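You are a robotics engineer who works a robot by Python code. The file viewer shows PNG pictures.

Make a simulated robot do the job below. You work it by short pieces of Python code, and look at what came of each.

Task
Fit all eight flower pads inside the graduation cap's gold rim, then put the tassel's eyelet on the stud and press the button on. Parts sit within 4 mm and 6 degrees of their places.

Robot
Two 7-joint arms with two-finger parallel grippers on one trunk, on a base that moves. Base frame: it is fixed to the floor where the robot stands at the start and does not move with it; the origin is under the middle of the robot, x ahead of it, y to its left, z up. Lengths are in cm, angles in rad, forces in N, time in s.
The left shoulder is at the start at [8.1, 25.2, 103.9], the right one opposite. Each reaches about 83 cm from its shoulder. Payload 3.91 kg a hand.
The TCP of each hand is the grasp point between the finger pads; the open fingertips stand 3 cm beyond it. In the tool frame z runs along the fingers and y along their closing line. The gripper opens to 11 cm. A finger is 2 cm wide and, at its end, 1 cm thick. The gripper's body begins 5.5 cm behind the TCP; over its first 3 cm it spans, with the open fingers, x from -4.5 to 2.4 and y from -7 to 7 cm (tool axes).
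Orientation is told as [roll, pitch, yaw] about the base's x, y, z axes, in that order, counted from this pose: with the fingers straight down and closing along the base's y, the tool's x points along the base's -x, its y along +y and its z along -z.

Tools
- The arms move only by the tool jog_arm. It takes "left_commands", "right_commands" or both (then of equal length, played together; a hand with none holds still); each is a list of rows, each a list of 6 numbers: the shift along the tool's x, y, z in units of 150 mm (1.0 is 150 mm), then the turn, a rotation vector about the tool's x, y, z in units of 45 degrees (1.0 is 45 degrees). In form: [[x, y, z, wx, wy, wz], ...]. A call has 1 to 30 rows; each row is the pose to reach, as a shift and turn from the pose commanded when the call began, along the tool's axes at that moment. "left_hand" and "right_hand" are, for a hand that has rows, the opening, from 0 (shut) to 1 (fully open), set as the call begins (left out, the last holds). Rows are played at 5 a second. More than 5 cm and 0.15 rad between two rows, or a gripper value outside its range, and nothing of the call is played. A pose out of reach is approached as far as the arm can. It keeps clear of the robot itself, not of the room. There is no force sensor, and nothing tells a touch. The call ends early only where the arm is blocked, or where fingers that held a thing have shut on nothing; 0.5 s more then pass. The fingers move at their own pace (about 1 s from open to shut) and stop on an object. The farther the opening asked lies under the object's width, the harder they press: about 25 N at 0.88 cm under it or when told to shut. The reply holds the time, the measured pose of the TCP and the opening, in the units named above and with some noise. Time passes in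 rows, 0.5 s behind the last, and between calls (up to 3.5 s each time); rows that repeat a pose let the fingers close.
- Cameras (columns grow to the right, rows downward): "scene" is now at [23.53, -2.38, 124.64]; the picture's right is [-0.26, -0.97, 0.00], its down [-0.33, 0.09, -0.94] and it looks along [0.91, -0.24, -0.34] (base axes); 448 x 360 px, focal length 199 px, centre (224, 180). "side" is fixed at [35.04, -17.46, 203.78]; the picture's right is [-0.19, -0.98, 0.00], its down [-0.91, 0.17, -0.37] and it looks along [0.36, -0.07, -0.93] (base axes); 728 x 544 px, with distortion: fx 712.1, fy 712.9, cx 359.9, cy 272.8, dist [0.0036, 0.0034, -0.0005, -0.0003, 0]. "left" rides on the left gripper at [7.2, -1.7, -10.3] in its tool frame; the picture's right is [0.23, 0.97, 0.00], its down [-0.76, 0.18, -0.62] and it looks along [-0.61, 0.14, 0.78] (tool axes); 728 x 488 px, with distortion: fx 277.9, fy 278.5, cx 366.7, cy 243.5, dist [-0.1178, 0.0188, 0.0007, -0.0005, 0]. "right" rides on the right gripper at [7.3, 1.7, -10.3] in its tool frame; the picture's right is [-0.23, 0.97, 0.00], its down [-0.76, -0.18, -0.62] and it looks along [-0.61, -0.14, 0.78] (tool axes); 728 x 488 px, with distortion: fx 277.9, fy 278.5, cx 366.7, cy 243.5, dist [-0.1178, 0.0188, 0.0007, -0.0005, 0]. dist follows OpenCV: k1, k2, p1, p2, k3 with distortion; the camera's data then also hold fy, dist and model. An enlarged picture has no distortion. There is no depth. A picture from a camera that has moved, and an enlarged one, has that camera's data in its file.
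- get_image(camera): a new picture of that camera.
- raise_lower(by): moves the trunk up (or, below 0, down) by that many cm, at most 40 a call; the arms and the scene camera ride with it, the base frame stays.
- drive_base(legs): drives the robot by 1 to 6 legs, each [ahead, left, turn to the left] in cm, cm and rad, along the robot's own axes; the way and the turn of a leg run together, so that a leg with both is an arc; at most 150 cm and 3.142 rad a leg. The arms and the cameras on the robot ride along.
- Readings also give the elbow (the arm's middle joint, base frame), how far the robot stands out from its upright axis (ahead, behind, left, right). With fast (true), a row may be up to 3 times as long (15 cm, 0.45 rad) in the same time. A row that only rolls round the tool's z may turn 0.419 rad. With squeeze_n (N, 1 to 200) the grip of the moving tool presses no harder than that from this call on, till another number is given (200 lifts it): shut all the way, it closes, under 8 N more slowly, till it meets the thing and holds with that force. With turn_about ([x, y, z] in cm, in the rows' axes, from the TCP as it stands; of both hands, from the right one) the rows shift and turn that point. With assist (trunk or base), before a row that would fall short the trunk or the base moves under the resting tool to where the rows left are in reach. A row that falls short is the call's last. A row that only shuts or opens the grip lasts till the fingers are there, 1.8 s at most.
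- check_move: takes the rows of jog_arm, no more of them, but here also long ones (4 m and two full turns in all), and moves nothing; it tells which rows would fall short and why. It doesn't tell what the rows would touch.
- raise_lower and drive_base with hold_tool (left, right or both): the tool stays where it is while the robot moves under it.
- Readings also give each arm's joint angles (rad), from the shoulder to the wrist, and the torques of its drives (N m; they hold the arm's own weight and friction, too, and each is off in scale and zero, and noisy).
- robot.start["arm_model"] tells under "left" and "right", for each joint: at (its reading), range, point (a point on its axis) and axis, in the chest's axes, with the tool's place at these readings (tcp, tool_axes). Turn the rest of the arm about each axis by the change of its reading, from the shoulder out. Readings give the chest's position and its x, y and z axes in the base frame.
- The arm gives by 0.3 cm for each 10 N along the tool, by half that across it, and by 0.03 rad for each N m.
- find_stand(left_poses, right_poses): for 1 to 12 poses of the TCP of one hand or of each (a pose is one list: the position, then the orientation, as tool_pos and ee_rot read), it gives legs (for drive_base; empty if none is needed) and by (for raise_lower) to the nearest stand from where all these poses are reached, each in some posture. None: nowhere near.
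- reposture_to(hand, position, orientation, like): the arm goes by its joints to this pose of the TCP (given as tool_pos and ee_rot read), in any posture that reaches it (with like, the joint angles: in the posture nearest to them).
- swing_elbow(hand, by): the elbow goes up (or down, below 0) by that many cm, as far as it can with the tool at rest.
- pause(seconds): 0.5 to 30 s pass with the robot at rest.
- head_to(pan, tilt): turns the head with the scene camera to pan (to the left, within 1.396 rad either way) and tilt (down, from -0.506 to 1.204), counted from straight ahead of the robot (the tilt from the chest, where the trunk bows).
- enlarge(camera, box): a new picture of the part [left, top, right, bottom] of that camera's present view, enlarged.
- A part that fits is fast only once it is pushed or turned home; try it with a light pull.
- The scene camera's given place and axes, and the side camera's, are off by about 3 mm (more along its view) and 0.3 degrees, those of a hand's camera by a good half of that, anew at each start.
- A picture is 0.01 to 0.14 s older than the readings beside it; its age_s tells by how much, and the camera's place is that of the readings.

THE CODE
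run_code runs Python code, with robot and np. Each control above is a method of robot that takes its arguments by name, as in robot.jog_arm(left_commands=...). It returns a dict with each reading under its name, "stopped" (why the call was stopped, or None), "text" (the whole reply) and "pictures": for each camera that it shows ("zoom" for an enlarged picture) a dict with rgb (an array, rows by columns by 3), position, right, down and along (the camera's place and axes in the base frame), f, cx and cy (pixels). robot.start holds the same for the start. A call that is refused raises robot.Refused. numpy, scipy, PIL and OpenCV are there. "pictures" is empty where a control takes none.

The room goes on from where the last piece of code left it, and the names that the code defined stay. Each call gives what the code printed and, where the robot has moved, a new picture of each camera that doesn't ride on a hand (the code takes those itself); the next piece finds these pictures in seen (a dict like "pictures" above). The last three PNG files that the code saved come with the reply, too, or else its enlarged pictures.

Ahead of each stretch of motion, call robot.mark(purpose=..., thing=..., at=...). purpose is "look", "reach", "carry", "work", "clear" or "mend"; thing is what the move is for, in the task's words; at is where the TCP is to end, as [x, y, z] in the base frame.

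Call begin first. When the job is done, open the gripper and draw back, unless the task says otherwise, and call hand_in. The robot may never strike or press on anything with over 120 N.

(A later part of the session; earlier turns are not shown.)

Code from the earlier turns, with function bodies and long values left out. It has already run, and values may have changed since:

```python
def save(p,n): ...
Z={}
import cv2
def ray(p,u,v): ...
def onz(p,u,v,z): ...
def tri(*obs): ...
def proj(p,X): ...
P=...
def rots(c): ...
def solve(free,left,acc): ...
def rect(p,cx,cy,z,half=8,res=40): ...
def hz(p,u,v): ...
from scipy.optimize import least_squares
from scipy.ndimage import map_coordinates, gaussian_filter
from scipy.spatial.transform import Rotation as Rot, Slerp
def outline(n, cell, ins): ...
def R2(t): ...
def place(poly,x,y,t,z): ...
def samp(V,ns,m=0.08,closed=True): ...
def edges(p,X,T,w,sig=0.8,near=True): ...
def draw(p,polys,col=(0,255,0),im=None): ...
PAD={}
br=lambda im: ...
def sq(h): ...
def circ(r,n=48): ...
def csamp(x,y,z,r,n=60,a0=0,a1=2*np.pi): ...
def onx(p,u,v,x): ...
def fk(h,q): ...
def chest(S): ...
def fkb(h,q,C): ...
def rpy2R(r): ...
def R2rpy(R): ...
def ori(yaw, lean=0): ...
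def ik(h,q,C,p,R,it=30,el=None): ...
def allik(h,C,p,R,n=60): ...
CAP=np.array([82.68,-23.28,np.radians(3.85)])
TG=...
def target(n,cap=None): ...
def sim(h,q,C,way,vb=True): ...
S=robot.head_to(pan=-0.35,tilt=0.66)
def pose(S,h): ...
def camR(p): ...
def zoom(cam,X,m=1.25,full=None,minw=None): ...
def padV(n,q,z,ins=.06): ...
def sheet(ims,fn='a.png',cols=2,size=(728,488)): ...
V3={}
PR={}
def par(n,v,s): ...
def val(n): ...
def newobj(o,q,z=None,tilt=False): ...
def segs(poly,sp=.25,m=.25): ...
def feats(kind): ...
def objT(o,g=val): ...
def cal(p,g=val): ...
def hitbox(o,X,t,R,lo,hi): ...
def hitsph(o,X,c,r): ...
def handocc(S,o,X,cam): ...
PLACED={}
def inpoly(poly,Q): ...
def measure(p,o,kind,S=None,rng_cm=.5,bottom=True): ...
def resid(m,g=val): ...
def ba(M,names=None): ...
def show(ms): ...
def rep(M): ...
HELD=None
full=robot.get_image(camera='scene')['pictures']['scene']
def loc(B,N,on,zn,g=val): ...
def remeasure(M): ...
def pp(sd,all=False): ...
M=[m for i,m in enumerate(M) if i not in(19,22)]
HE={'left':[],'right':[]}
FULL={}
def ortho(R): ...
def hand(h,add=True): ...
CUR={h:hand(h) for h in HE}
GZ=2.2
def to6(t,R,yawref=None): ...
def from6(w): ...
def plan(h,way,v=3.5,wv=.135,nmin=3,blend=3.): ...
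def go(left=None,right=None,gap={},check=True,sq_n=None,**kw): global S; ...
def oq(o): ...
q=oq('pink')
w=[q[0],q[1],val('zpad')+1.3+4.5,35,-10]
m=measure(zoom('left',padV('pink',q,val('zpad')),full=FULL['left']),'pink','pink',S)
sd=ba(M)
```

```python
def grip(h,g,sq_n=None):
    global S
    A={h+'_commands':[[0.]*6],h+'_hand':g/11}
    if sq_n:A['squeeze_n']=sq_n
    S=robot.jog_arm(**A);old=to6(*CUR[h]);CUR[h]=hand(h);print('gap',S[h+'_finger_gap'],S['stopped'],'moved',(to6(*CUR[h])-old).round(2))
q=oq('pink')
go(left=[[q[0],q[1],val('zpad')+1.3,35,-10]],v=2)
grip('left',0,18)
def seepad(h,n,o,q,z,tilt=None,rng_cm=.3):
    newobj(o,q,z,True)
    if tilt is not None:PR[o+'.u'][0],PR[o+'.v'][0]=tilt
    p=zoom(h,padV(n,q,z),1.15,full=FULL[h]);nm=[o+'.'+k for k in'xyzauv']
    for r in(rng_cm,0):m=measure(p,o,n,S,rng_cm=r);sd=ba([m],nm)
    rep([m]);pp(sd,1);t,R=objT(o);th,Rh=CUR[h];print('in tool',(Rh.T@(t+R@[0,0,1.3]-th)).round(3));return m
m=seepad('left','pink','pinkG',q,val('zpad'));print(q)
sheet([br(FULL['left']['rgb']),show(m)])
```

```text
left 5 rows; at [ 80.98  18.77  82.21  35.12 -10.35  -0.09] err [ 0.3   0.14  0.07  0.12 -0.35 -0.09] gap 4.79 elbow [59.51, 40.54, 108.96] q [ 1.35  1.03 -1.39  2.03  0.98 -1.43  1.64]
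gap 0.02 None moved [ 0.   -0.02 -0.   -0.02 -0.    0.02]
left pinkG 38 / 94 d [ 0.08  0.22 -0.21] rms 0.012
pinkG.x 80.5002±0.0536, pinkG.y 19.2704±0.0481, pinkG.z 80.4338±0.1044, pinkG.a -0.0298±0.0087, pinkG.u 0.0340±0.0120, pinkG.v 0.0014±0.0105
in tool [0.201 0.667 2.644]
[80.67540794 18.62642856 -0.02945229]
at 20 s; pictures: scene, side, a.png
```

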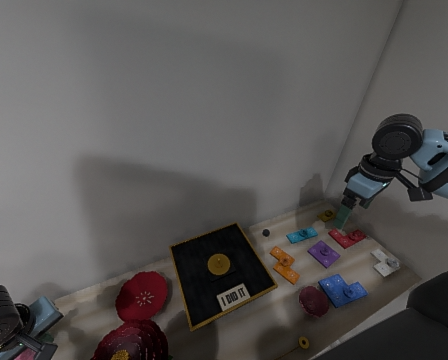

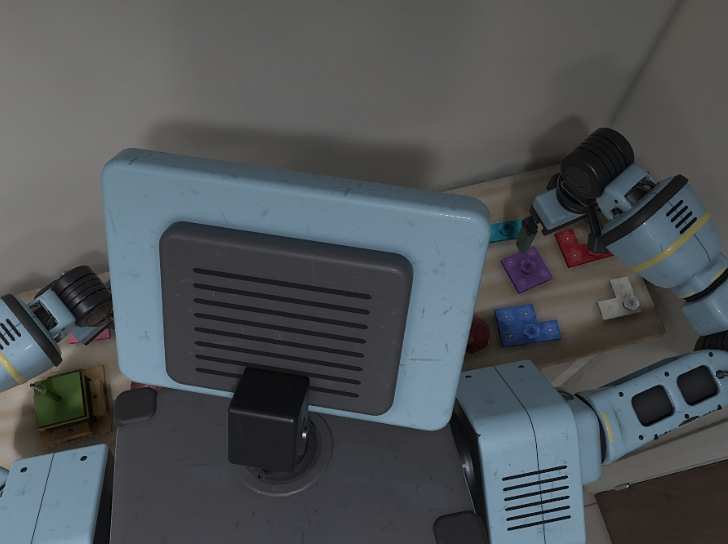

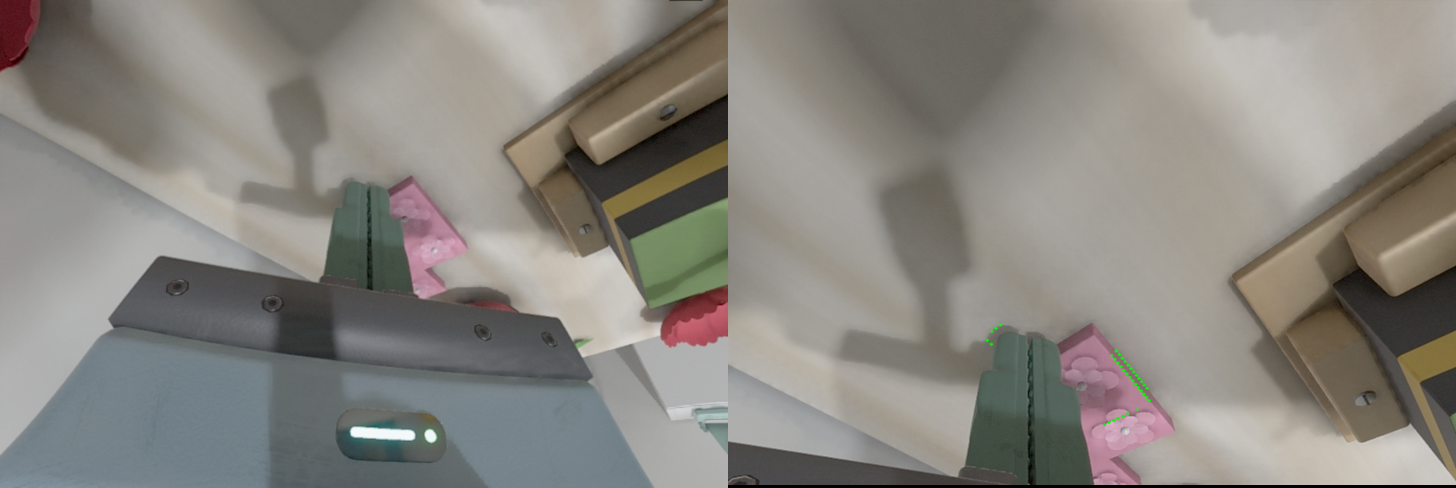

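```python
print(S['text'])
t,R=CUR['left']
a=robot.enlarge(camera='left',box=[290,160,500,300])['pictures']['zoom'];a['cam']='left'
fp=np.array([[1,0,3],[-1,0,3],[-1,0,-3],[1,0,-3]])@R.T+t
tip=np.array([[1,1,3],[-1,1,3],[-1,-1,3],[1,-1,3]])@R.T+t
b=robot.enlarge(camera='scene',box=[0,280,100,360])['pictures']['zoom'];b['cam']='scene'
c=robot.enlarge(camera='side',box=[10,260,150,365])['pictures']['zoom'];c['cam']='side'
d=robot.enlarge(camera='right',box=[150,90,290,184])['pictures']['zoom'];d['cam']='right'
qq=oq('red')
sheet([br(draw(cal(a),[fp,tip,padV('pink',q,val('zpad'))])),br(b['rgb']),br(c['rgb']),br(draw(cal(d),[place(circ(1.3),*qq,val('zpad')+z) for z in(0,1,2)]))])
```

```text
time_s: 19.6
left_tool_pos: [80.63, 18.46, 84.44]
left_ee_rot: [0.001, -0.181, 0.611]
left_finger_gap: 0.02
left_joint angles: [1.353, 1.03, -1.389, 2.028, 0.984, -1.428, 1.642]
left_joint torques: [13.52, 6.47, 12.58, 1.45, -0.18, -0.08, 0.05]
left_elbow: [59.51, 40.54, 108.96]
right_tool_pos: [75.88, -56.68, 102.97]
right_ee_rot: [0.001, -0.001, 0.243]
right_finger_gap: 10.99
right_joint angles: [1.019, 1.426, -0.497, 2.033, 1.543, -1.77, 0.297]
right_joint torques: [9.36, 11.03, 8.15, 0.11, 0.03, -0.06, 0.02]
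right_elbow: [48.41, -69.74, 116.13]
left joints allow a turn about the tool's z of: [4.887, -1.396]
trunk travel left (down, up): [-45.1, 6.4]
robot x, y, heading: [37.47, -11.7, 0.003]
stands out: [47.2, 28.0, 59.2, 65.0]
chest position: [40.71, -11.65, 119.89]
chest axes: [[0.9361, 0.0, -0.3516], [0.0, 1.0, 0.0], [0.3516, 0.0, 0.9361]]
head pan, tilt: [-0.351, 0.66]
at 20 s; pictures: a.png
```

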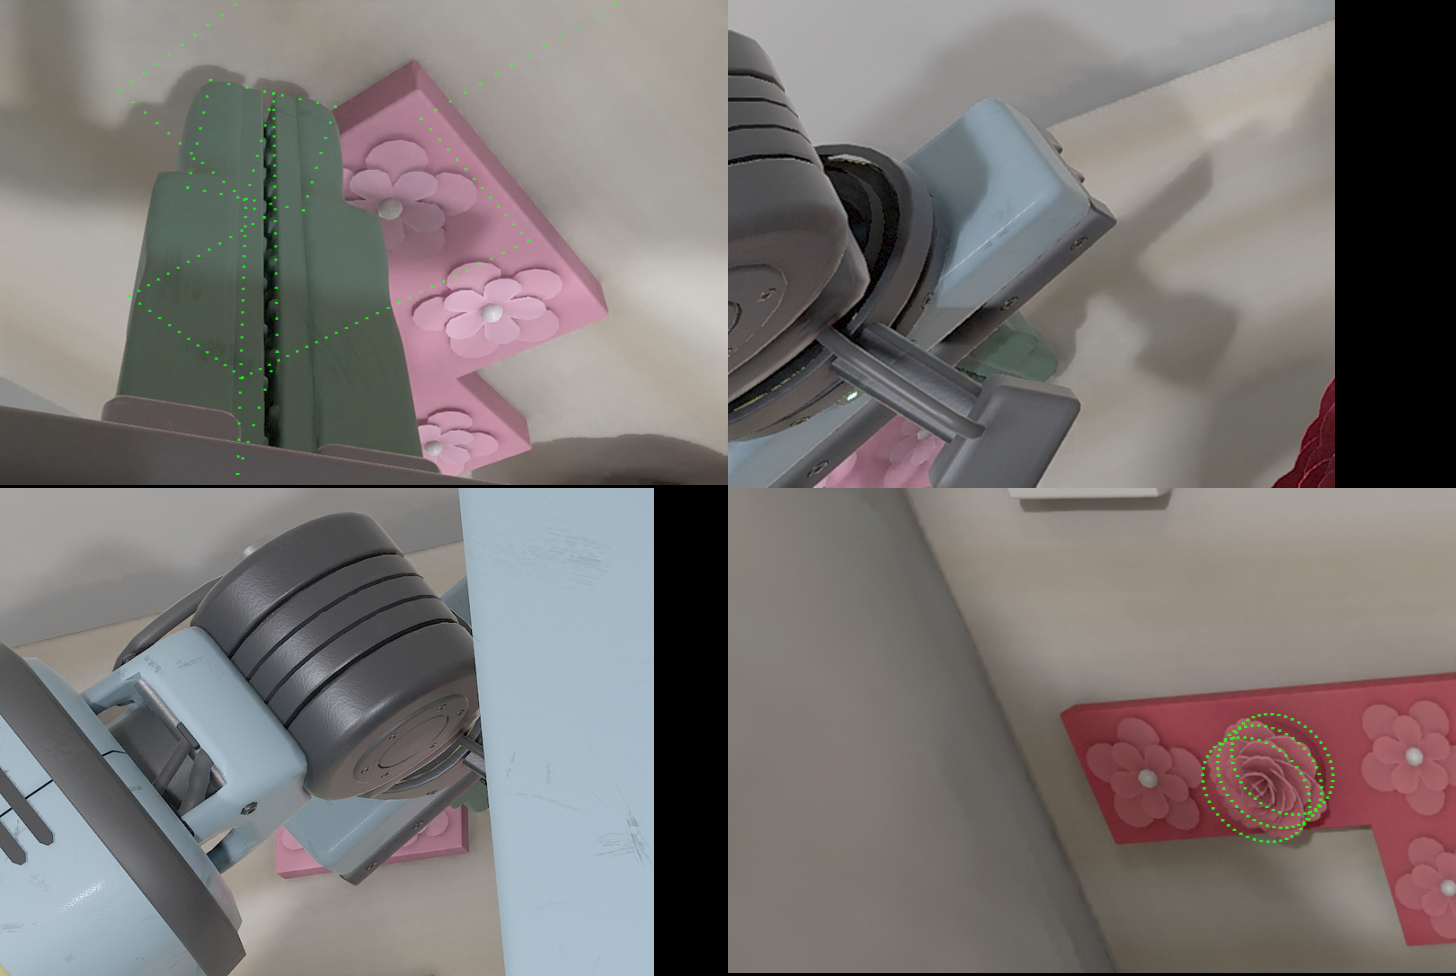

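```python
zp=val('zpad');V=padV('pink',q,zp);print(V.round(2))
for uv in[(416,90),(588,290),(444,382)]:print(onz(cal(a),*(np.array(uv)*a['rgb'].shape[1]/728),zp).round(2))
s=c['rgb'].shape[0]/488
for uv in[(277,869-488),(462,843-488)]:print(onz(cal(c),*(np.array(uv)*s),zp).round(2))
Z['z2']['cam']='scene';qq=oq('blue')
im=cv2.resize(br(Z['z2']['rgb'])[120:240,200:340],None,fx=5,fy=5,interpolation=cv2.INTER_CUBIC)
for r_,z in((1.2,0),(1.2,1),(0.3,2)):
    for u,v in (proj(cal(Z['z2']),place(circ(r_,24),*qq,zp+z))-[200,120]+.5)*5:cv2.circle(im,(int(u),int(v)),1,(0,255,0),-1)
f1=robot.enlarge(camera='right',box=[440,150,570,237])['pictures']['zoom']
f2=robot.enlarge(camera='scene',box=[320,185,380,233])['pictures']['zoom']
f3=robot.enlarge(camera='side',box=[0,280,180,450])['pictures']['zoom']
sheet([im,br(f1['rgb']),br(f2['rgb']),br(f3['rgb'])])
```

```text
[[75.18 13.45 80.84]
 [78.66 13.34 80.84]
 [78.76 16.94 80.84]
 [82.36 16.84 80.84]
 [82.47 20.43 80.84]
 [86.07 20.33 80.84]
 [86.17 23.81 80.84]
 [79.09 24.02 80.84]
 [78.99 20.42 80.84]
 [75.39 20.52 80.84]]
[78.72 19.91 80.84]
[78.91 25.96 80.84]
[82.78 26.76 80.84]
[79.15 26.74 80.84]
[78.85 19.72 80.84]
at 20 s; pictures: a.png
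```

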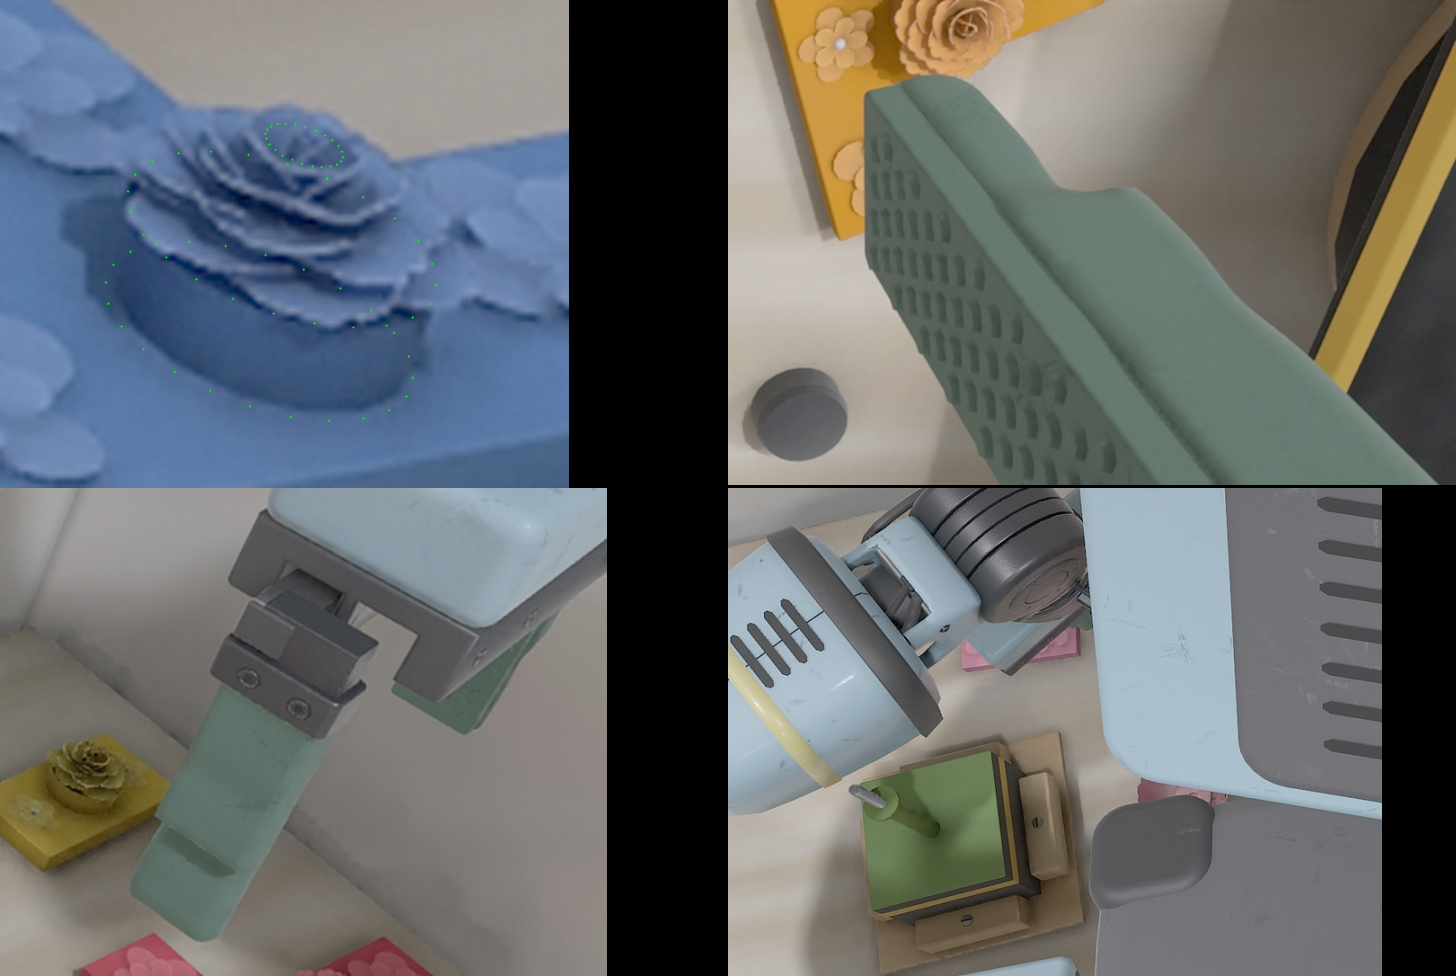

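```python
CMD={'left':from6(np.r_[q[0]+.15,q[1]+.09,zp+1.4,34.98,-10.22,.05]),'right':CUR['right']}
def plan(ref,way,v=3.5,wv=.135,nmin=3,blend=3.):
    t0,Rr=ref;W=[to6(t0,Rr,way[0][3])]+[np.r_[w,np.zeros(6-len(w))] for w in way]
    D=[W[0]]
    for i in range(1,len(W)-1):
        a,b,c=W[i-1:i+2];f1=min(.5,blend/(np.linalg.norm((b-a)[:3])+1e-6));f2=min(.5,blend/(np.linalg.norm((c-b)[:3])+1e-6))
        for s in np.linspace(0,1,9):D.append((1-s)**2*(b+(a-b)*f1)+2*s*(1-s)*b+s*s*(b+(c-b)*f2))
    D=np.array(D+[W[-1]]);d=np.diff(D,axis=0)
    L=np.r_[0,np.cumsum(np.maximum(np.linalg.norm(d[:,:3],axis=1)/v,np.radians(np.linalg.norm(d[:,3:],axis=1))/wv)+1e-9)]
    n=max(nmin,int(np.ceil(L[-1]+2)));st=np.minimum(1,np.minimum(np.arange(1,n+1),np.arange(n,0,-1))/3);s=np.cumsum(st)/st.sum()*L[-1]
    Q=np.stack([np.interp(s,L,D[:,k]) for k in range(6)],1);rows=[]
    for w in Q:
        t,R=from6(w);rows.append([float(x) for x in np.r_[Rr.T@(t-t0)/15,Rot.from_matrix(Rr.T@R).as_rotvec()/(np.pi/4)]])
    return rows,Q
def go(left=None,right=None,gap={},rel=False,sq_n=None,dry=False,**kw):
    global S
    A={};T={}
    for h,way in(('left',left),('right',right)):
        if way is not None:A[h+'_commands'],Q=plan(CUR[h] if rel else CMD[h],way,**kw);T[h]=Q[-1]
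    n=max(len(r) for r in A.values())
    for k in A:A[k]+=[A[k][-1]]*(n-len(A[k]))
    c=robot.check_move(**A)['text']
    if dry:print(n,c);return
    if 'every row' not in c:raise RuntimeError(c)
    for h,g in gap.items():A[h+'_hand']=g/11
    if sq_n:A['squeeze_n']=sq_n
    S=robot.jog_arm(**A)
    if S['stopped'] or 'short' in S['text']:print('!!',S['stopped'],S['text'])
    for h in T:
        r=np.array(A[h+'_commands'][-1]);t,R=CMD[h];CMD[h]=(t+R@r[:3]*15,R@Rot.from_rotvec(r[3:]*np.pi/4).as_matrix())
        CUR[h]=hand(h);w=to6(*CUR[h],T[h][3])
        print(h,n,'rows; at',w.round(2),'err',(w-T[h]).round(2),'vs cmd',(w-to6(*CMD[h],T[h][3])).round(2),'gap',S[h+'_finger_gap'],'elbow',S[h+'_elbow'],'q',np.round(S[h+'_joint angles'],2))
        if S['stopped']:CMD[h]=CUR[h]
    if S['stopped']:raise RuntimeError('stopped')
q=np.array([84.37,24.85,-.04]);w0=to6(*CMD['left'])
robot.mark(purpose='mend',thing='pink flower pad',at=[84.0,24.6,84.3])
go(left=[[w0[0]+.5,w0[1]+.8,zp+5.3,35,-10],[q[0],q[1],zp+5.8,35,-10],[q[0],q[1],zp+3.9,35,-10]],gap={'left':4.8},v=2.5)
m=seepad('left','pink','pink2',q,zp);sheet([br(FULL['left']['rgb']),show(m)])
```

```text
left 7 rows; at [84.23 24.97 84.7  34.93 -9.74  0.08] err [-0.14  0.12 -0.04 -0.07  0.26  0.08] vs cmd [-0.14  0.12 -0.04 -0.07  0.26  0.08] gap 4.86 elbow [57.69, 42.28, 111.22] q [ 1.41  1.12 -1.35  1.9   1.11 -1.38  1.42]
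left pink2 127 / 129 d [ 0.  0. -0.] rms 0.007
pink2.x 84.1955±0.0184, pink2.y 24.9549±0.0195, pink2.z 80.8523±0.0461, pink2.a -0.0415±0.0018, pink2.u -0.0025±0.0060, pink2.v 0.0019±0.0039
in tool [0.465 0.011 4.707]
at 21 s; pictures: scene, side, a.png
```

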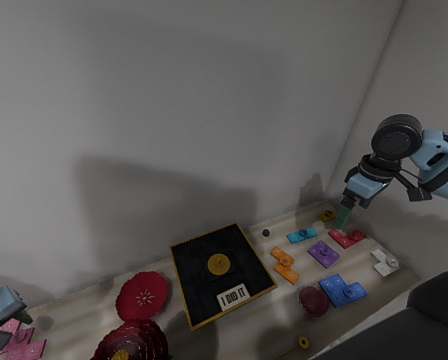

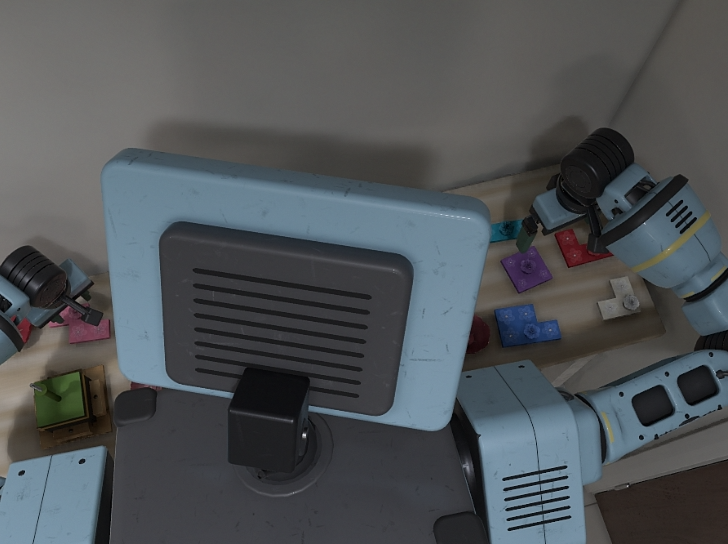

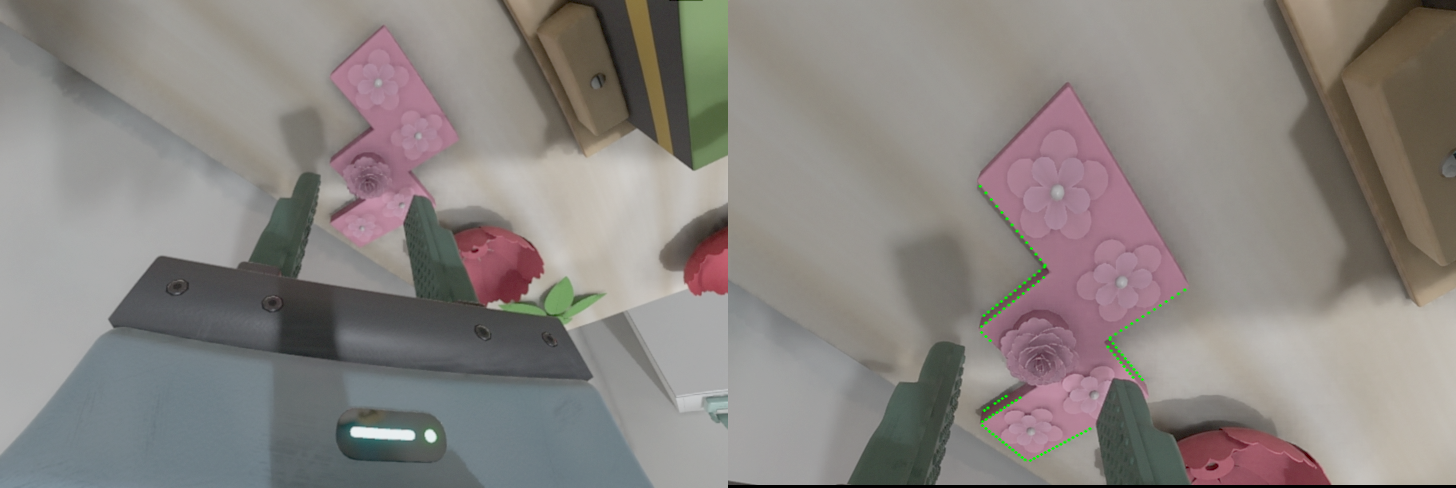

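```python
q=oq('pink2')
robot.mark(purpose='reach',thing='pink flower pad',at=[83.9,24.7,84.2])
go(left=[[q[0],q[1],zp+1.2,35,-10]],v=2)
m0=seepad('left','pink','pink3',q,zp);im0=br(FULL['left']['rgb']);ims=[im0,show(m0)]
if m0['n']>.85*m0['tot'] and np.linalg.norm((oq('pink3')-q)[:2])<.2:
    grip('left',0,18)
    m=seepad('left','pink','pinkG',q,zp);ims+=[br(FULL['left']['rgb']),show(m)]
sheet(ims)
```

```text
left 4 rows; at [84.21 25.02 82.11 35.09 -9.69  0.13] err [0.02 0.06 0.07 0.09 0.31 0.13] vs cmd [0.02 0.06 0.07 0.09 0.31 0.13] gap 4.86 elbow [58.05, 41.99, 110.57] q [ 1.37  1.09 -1.36  1.86  1.07 -1.33  1.42]
left pink3 114 / 115 d [-0.  0.  0.] rms 0.008
pink3.x 84.1946±0.0171, pink3.y 24.9462±0.0107, pink3.z 80.7931±0.0279, pink3.a -0.0398±0.0018, pink3.u -0.0025±0.0056, pink3.v 0.0028±0.0033
in tool [ 0.054 -0.045  2.211]
gap 2.54 None moved [ 0.    0.03  0.02 -0.01 -0.03  0.03]
left pinkG 88 / 88 d [-0.  0.  0.] rms 0.006
pinkG.x 84.2450±0.0142, pinkG.y 24.8818±0.0112, pinkG.z 80.8288±0.0295, pinkG.a -0.0410±0.0022, pinkG.u -0.0003±0.0064, pinkG.v 0.0032±0.0042
in tool [ 0.069 -0.15   2.196]
at 24 s; pictures: scene, side, a.png
```

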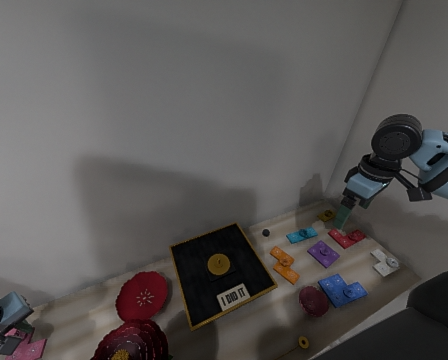

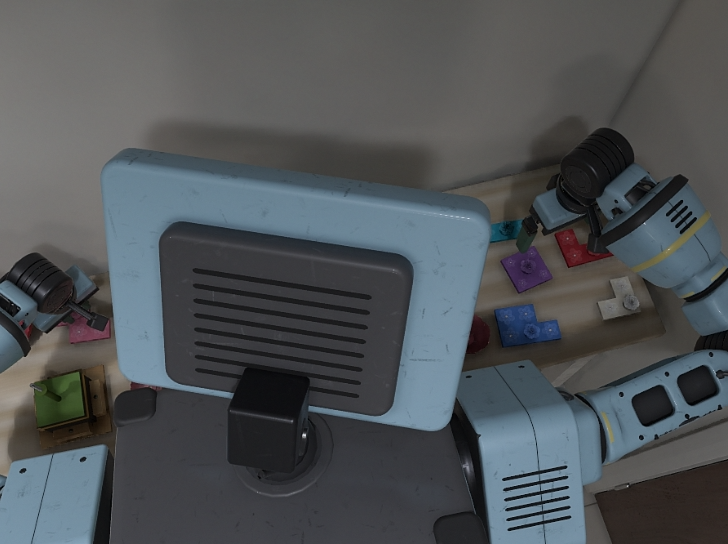

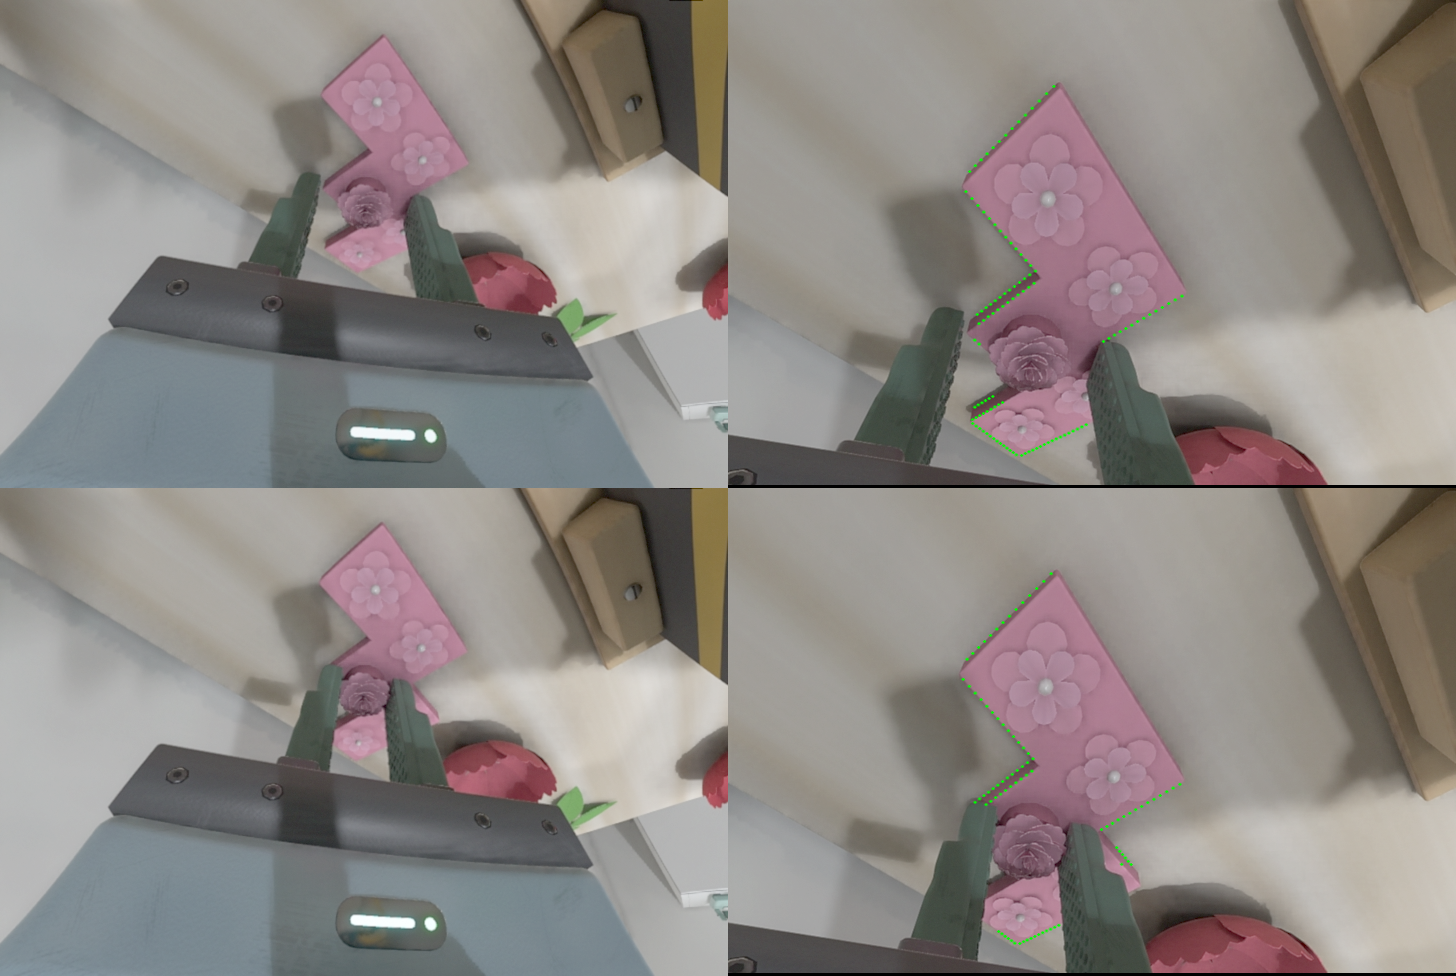

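```python
def tq(n):
    (r,c),a=TG[n];cap=oq('cap');return np.r_[cap[:2]+R2(cap[2])@(np.array([2.5-r,2.5-c])*3.6*val('sc')+OFF.get(n,0)),cap[2]+np.radians(a)]
OFF={}
def ztop(): return val('cap.z')+val('fz')-val('ph')
def handfor(h,o,q,z,yawref=None,level=1.):
    t,R=objT(o);th,Rh=CUR[h]
    Rt=Rot.from_rotvec((1-level)*np.array([val(o+'.u'),val(o+'.v'),0])).as_matrix()@Rot.from_euler('z',q[2]).as_matrix();D=Rt@R.T
    return to6(np.r_[q[:2],z]+D@(th-t),D@Rh,yawref)
def capview(h,n,extra=True):
    # the held pad and the cap around its place, by the hand's camera and the head camera
    out=[];q=tq(n);V=np.vstack([padV(n,q,ztop(),-1.2),place(circ(3.3,8),*oq('cap'),ztop())])
    for cam in [h]+(['scene'] if extra else []):
        out.append(zoom(cam,V,1.05,full=FULL.get(cam)))
    return out
def predict(h,o,o2,old):
    t,R=objT(o);th,Rh=CUR[h];D=Rh@old[1].T;t=th+D@(t-old[0]);R=D@R
    z=R[:,2];uv=np.array([-z[1],z[0]]);Rz=Rot.from_rotvec([*uv,0]).as_matrix().T@R
    newobj(o2,[t[0],t[1],np.arctan2(Rz[1,0],Rz[0,0])],t[2],True);par(o2+'.u',uv[0],.01);par(o2+'.v',uv[1],.01)
def report(n,o):
    q=tq(n);t,R=objT(o);pl=outline(n,3.6,.06);A=np.c_[pl,0*pl[:,0]]@R.T+t;d=A-place(pl,*q,ztop());dc=d[:,:2]@R2(val('cap.a'))
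    print(n,'off (cap axes)',((t[:2]-q[:2])@R2(val('cap.a'))).round(3),'deg',np.degrees((val(o+'.a')-q[2]+np.pi)%(2*np.pi)-np.pi).round(2),'corner max',abs(dc).max(0).round(3),'height',d[:,2].min().round(2),d[:,2].max().round(2))
w=handfor('left','pinkG',tq('pink'),ztop()+1.8,-50);print(w.round(2));old=CUR['left'];w0=to6(*CMD['left'])
robot.mark(purpose='carry',thing='pink flower pad',at=list(from6(w)[0]-[0,0,1.8]))
go(left=[[w0[0],w0[1],92,35,-10],[83.5,12,97,8,-10],[84.5,-5,97,-32,-10],[w[0],w[1],94.5,*w[3:]],w],blend=4)
predict('left','pinkG','pinkH',old);HELD=('pink','pinkH');ps=capview('left','pink');ms=[]
for p in ps: ms.append([measure(p,'cap','cap',S,rng_cm=.4),measure(p,'pinkH','pink',S,rng_cm=.3)])
rep([m for a in ms for m in a if m])
sheet([br(FULL['left']['rgb'])]+[show(a) for a in ms])
```

```text
[ 87.52 -21.    90.23 -48.59  -9.88   0.06]
left 20 rows; at [ 87.42 -20.88  90.33 -48.68  -9.77   0.11] err [-0.1   0.12  0.1  -0.09  0.11  0.05] vs cmd [-0.1   0.12  0.1  -0.09  0.11  0.05] gap 2.54 elbow [74.64, 10.93, 110.35] q [ 1.65  0.01 -1.46  1.35  1.2  -1.47  0.48]
left cap 211 / 218 d [-0.16  0.28  0.17] rms 0.224
left pinkH 89 / 93 d [-0. -0.  0.] rms 0.02
scene cap 117 / 117 d [-0. -0.  0.] rms 0.018
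scene pinkH 62 / 66 d [-0.22 -0.22  0.43] rms 0.16
at 29 s; pictures: scene, side, a.png
```

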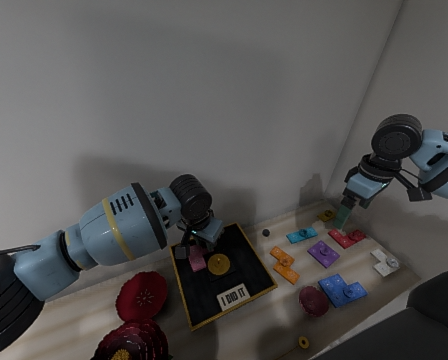

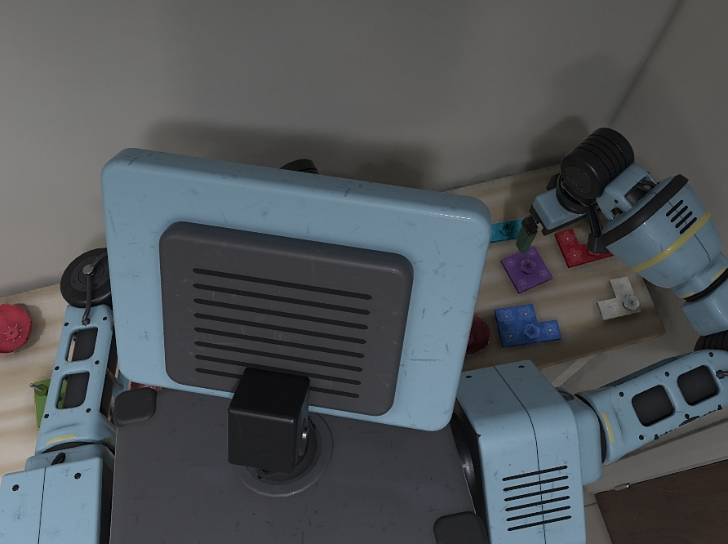

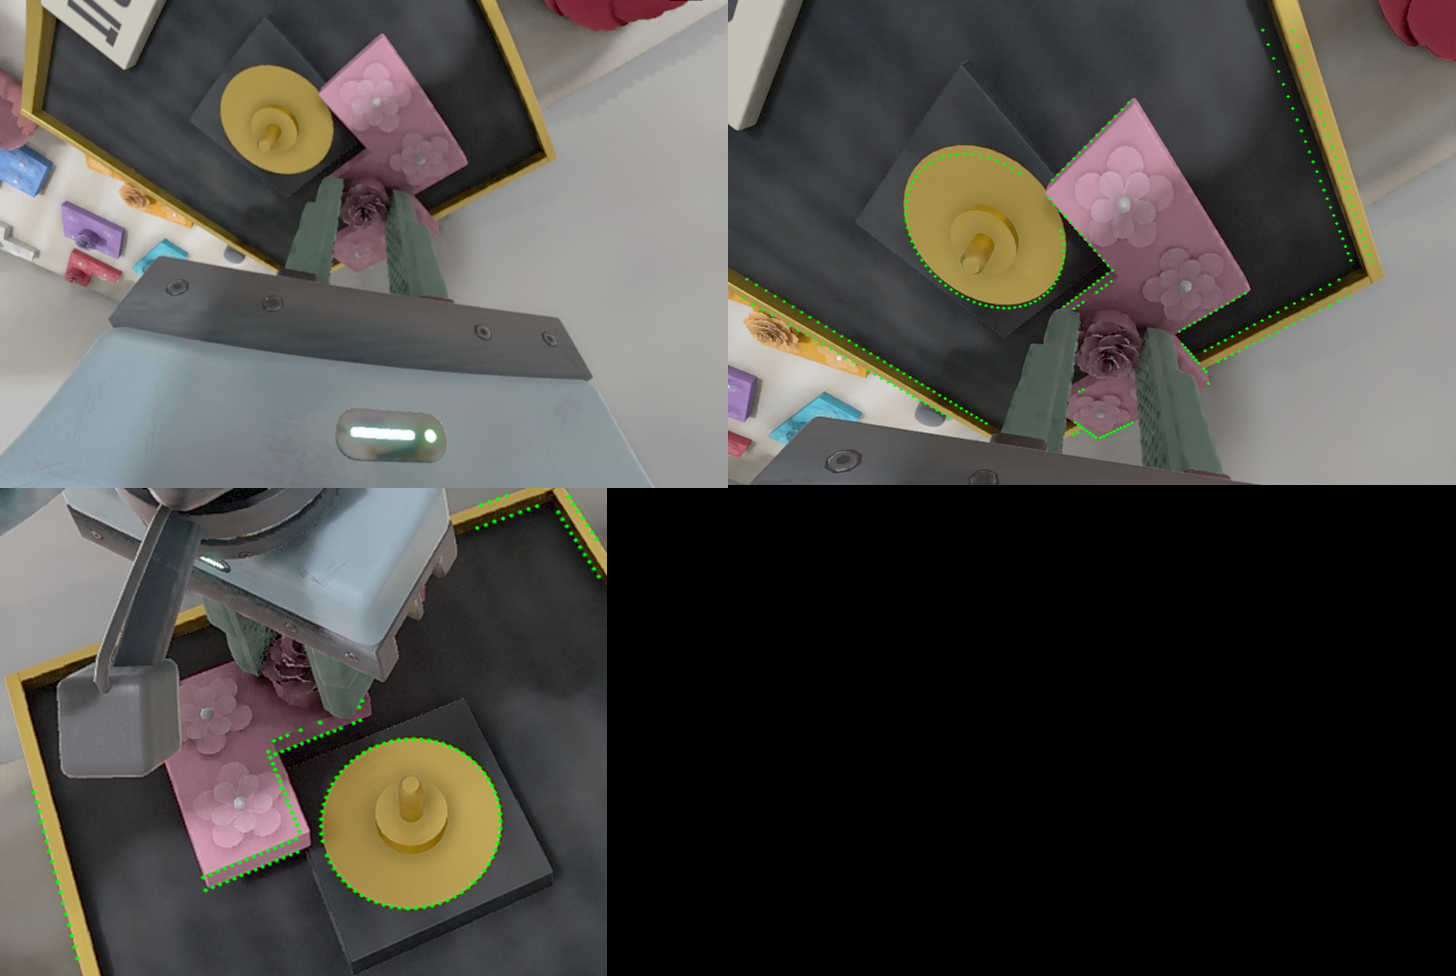

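```python
M+=[m for a in ms for m in a if m];k0=len(M)-4
M.append(measure(zoom('left',place(sq(6)+[-5,-5],*oq('cap'),87.2),1,FULL['left']),'cap','cap',S,rng_cm=.4))
M.append(measure(zoom('left',padV('purple',oq('purple'),zp),1.2,FULL['left']),'purple','purple',S,rng_cm=.6))
CUR['right']=hand('right',False)
pr=zoom('right',np.vstack([padV('pink',tq('pink'),ztop()+1,-1),place(circ(3.3,8),*oq('cap'),ztop())]),1.05,FULL['right'])
mr=[measure(pr,'cap','cap',S,rng_cm=.3),measure(pr,'pinkH','pink',S,rng_cm=.4)];M+=[m for m in mr if m]
sd=ba(M);rep(M[k0-1:]);pp(sd);print([round(float(np.sqrt(np.mean(resid(m)**2))),3) for m in M]);report('pink','pinkH')
t,R=objT('pinkH');print(CUR['left'][1].T@(t+R@[0,0,1.3]-CUR['left'][0]),val('pinkH.u'),val('pinkH.v'))
sheet([show(a) for a in ms]+[show(mr),show(M[k0+4])])
```

```text
left pink 141 / 141 d [-0.07 -0.16  0.2 ] rms 0.02
left cap 211 / 218 d [-0.16  0.28  0.17] rms 0.015
left pinkH 89 / 93 d [-0. -0.  0.] rms 0.015
scene cap 117 / 117 d [-0. -0.  0.] rms 0.013
scene pinkH 62 / 66 d [-0.22 -0.22  0.43] rms 0.015
left cap 178 / 207 d [-0.15  0.25  0.11] rms 0.075
left purple 137 / 137 d [-0.29  0.38  0.3 ] rms 0.007
right cap 91 / 108 d [-0. -0.  0.] rms 0.012
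right pinkH 134 / 151 d [ 0.07 -0.39 -0.02] rms 0.014
cap.a 0.0690±0.0005, cap.x 82.2079±0.0209, cap.y -23.1012±0.0162, cap.z 87.2987±0.0664, disc 3.0105±0.0029, fz -0.9120±0.0086, left.r0 0.0040±0.0005, left.r1 0.0003±0.0004, left.r2 0.0013±0.0004, left.t0 0.1073±0.0140, left.t1 -0.0803±0.0705, left.t2 0.1102±0.0418, lin -0.0446±0.0072, lz -0.0716±0.0126, ph -0.8332±0.0078, pin -0.0620±0.0018, pinb -0.0719±0.0038, pinkH.a -1.4984±0.0013, pinkH.u 0.0082±0.0019, pinkH.v 0.0017±0.0017, pinkH.x 87.4980±0.0244, pinkH.y -21.0800±0.0176, pinkH.z 88.9873±0.0682, right.r0 0.0004±0.0007, right.r1 -0.0025±0.0004, right.r2 0.0034±0.0003, right.t0 0.2262±0.0418, right.t1 0.1108±0.0671, right.t2 -0.2911±0.0576, rin 0.0212±0.0068, rinb 0.0403±0.0074, rout 0.5364±0.0059, rz -0.2211±0.0073, sc 0.9998±0.0009, scene.r0 0.0002±0.0004, scene.r1 0.0028±0.0003, scene.r2 0.0033±0.0003, scene.t0 -0.2640±0.0232, scene.t1 -0.1854±0.0841, scene.t2 0.1206±0.0611, side.r0 -0.0014±0.0006, side.r1 -0.0021±0.0005, side.r2 0.0023±0.0004, side.t0 0.1943±0.0688, side.t1 0.1227±0.0915, side.t2 0.2108±0.1432, zpad 80.8981±0.0595
[0.006, 0.005, 0.005, 0.007, 0.01, 0.006, 0.004, 0.009, 0.007, 0.006, 0.014, 0.013, 0.008, 0.01, 0.042, 0.013, 0.004, 0.01, 0.013, 0.005, 0.026, 0.007, 0.006, 0.009, 0.013, 0.014, 0.01, 0.01, 0.01, 0.018, 0.013, 0.02, 0.015, 0.015, 0.013, 0.015, 0.075, 0.007, 0.012, 0.014]
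pink off (cap axes) [ 0.018 -0.148] deg 0.2 corner max [0.036 0.167] height 1.72 1.82
[-0.19954573 -0.0815146   2.27893765] 0.008163285277683261 0.0016588805137039528
at 29 s; pictures: a.png
```

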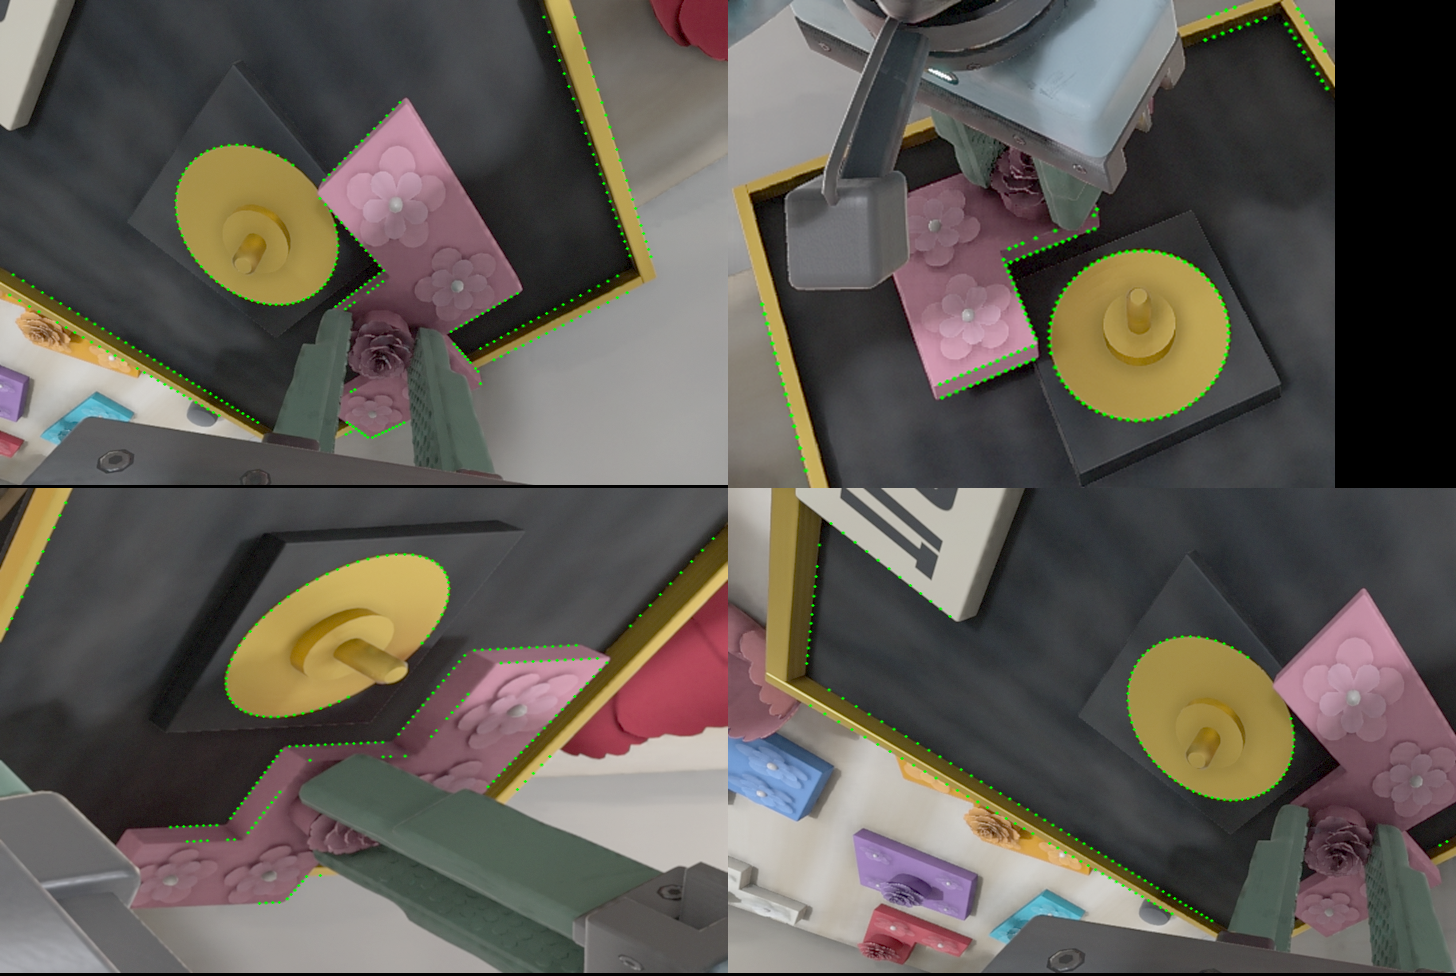

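```python
del M[k0+4]
par('ph',-.8,.005)
def cal(p,g=val):
    c=p['cam']
    if '_R' not in p:p['_R']=ortho(camR(p))
    R=p['_R'];t=np.array([g(f'{c}.t{i}') for i in range(3)]);r=np.array([g(f'{c}.r{i}') for i in range(3)])
    if 'vw' in p:t=t+[g(f"{p['vw']}.t{i}") for i in range(3)];r=r+[g(f"{p['vw']}.r{i}") for i in range(3)]
    q=dict(p);q['position']=p['position']+R@t
    R=R@Rot.from_rotvec(r).as_matrix();q['right'],q['down'],q['along']=R.T;return q
sd=ba(M)
CNT=[0];ST=dict(o='pinkH',hp=CUR['left'])
def newview():
    CNT[0]+=1;v=f'v{CNT[0]}'
    for i in range(3):par(f'{v}.t{i}',0,.03);par(f'{v}.r{i}',0,.001)
    return v,[f'{v}.{k}{i}' for k in'tr' for i in range(3)]
def inview(cam,V):
    p=cal(FULL[cam]);X=V-p['position'];z=X@p['along'];H,W=p['rgb'].shape[:2]
    if (z/np.linalg.norm(X,axis=1)).min()<.35:return False
    uv=proj(p,V.mean(0))[0];return 0<uv[0]<W and 0<uv[1]<H
FULL['scene']=robot.get_image(camera='scene')['pictures']['scene'];FULL['scene']['cam']='scene'
def look(h,n,held=True,cams=None,r0=.25):
    global HELD,LAST
    CNT[0]+=1;o=f'{n}_{CNT[0]}';predict(h,ST['o'],o,ST['hp'] if held else CUR[h]);ST.update(o=o,hp=CUR[h]);HELD=(n,o)
    if not held:par(o+'.z',ztop(),.1);par(o+'.u',0,.01);par(o+'.v',0,.01)
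    names=[o+'.'+k for k in'xyzauv'];ps=[]
    V=np.vstack([padV(n,tq(n),ztop(),-.9),padV(n,oq(o),val(o+'.z'),-.3),place(circ(3.3,8),*oq('cap'),ztop())])
    for cam in cams or [h,'scene','left' if h=='right' else 'right']:
        if cam!=h and not inview(cam,V):continue
        p=zoom(cam,V,1.03,full=FULL[cam]);p['vw'],nm=newview();names+=nm;ps.append(p)
    for r in(r0,0):
        ms=[[m for m in(measure(p,'cap','cap',S,rng_cm=min(r,.1)),measure(p,o,n,S,rng_cm=r,bottom=held and val(o+'.z')>ztop()+.8)) if m and m['n']>.55*m['tot']] for p in ps]
        fl=[m for a in ms for m in a];sd=ba(fl,names)
    print(' | '.join(f"{m['p']['cam']} {m['o']} {m['n']}/{m['tot']} {np.sqrt(np.mean(resid(m)**2)):.3f}" for m in fl),'nuis',np.round(max(abs(val(k))/PR[k][2] for k in names[6:]),1),'sd',np.round([sd[k] for k in names[:3]],3))
    report(n,o);LAST=fl;sheet([br(FULL[h]['rgb'])]+[show(a) for a in ms if a]);return o
def toward(h,n,dz,level=1.,**kw):
    w=handfor(h,ST['o'],tq(n),ztop()+dz,to6(*CUR[h])[3],level);go(**{h:[w]},rel=True,**kw)
toward('left','pink',1.0,v=1,nmin=2);look('left','pink')
```

```text
left 3 rows; at [ 87.48 -20.69  89.58 -48.41 -10.06  -0.43] err [ 0.09  0.02  0.04  0.41  0.17 -0.16] vs cmd [-0.01  0.14  0.14  0.32  0.27 -0.11] gap 2.54 elbow [74.58, 11.15, 110.45] q [ 1.66  0.02 -1.48  1.36  1.21 -1.44  0.48]
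left cap 192/192 0.016 | left pink_1 67/68 0.012 | scene cap 119/119 0.007 | scene pink_1 58/60 0.015 | right cap 108/120 0.011 | right pink_1 135/143 0.019 nuis 1.8 sd [0.008 0.009 0.01 ]
pink off (cap axes) [0.095 0.077] deg 0.21 corner max [0.115 0.097] height 1.0 1.04
at 29 s; pictures: scene, side, a.png
```

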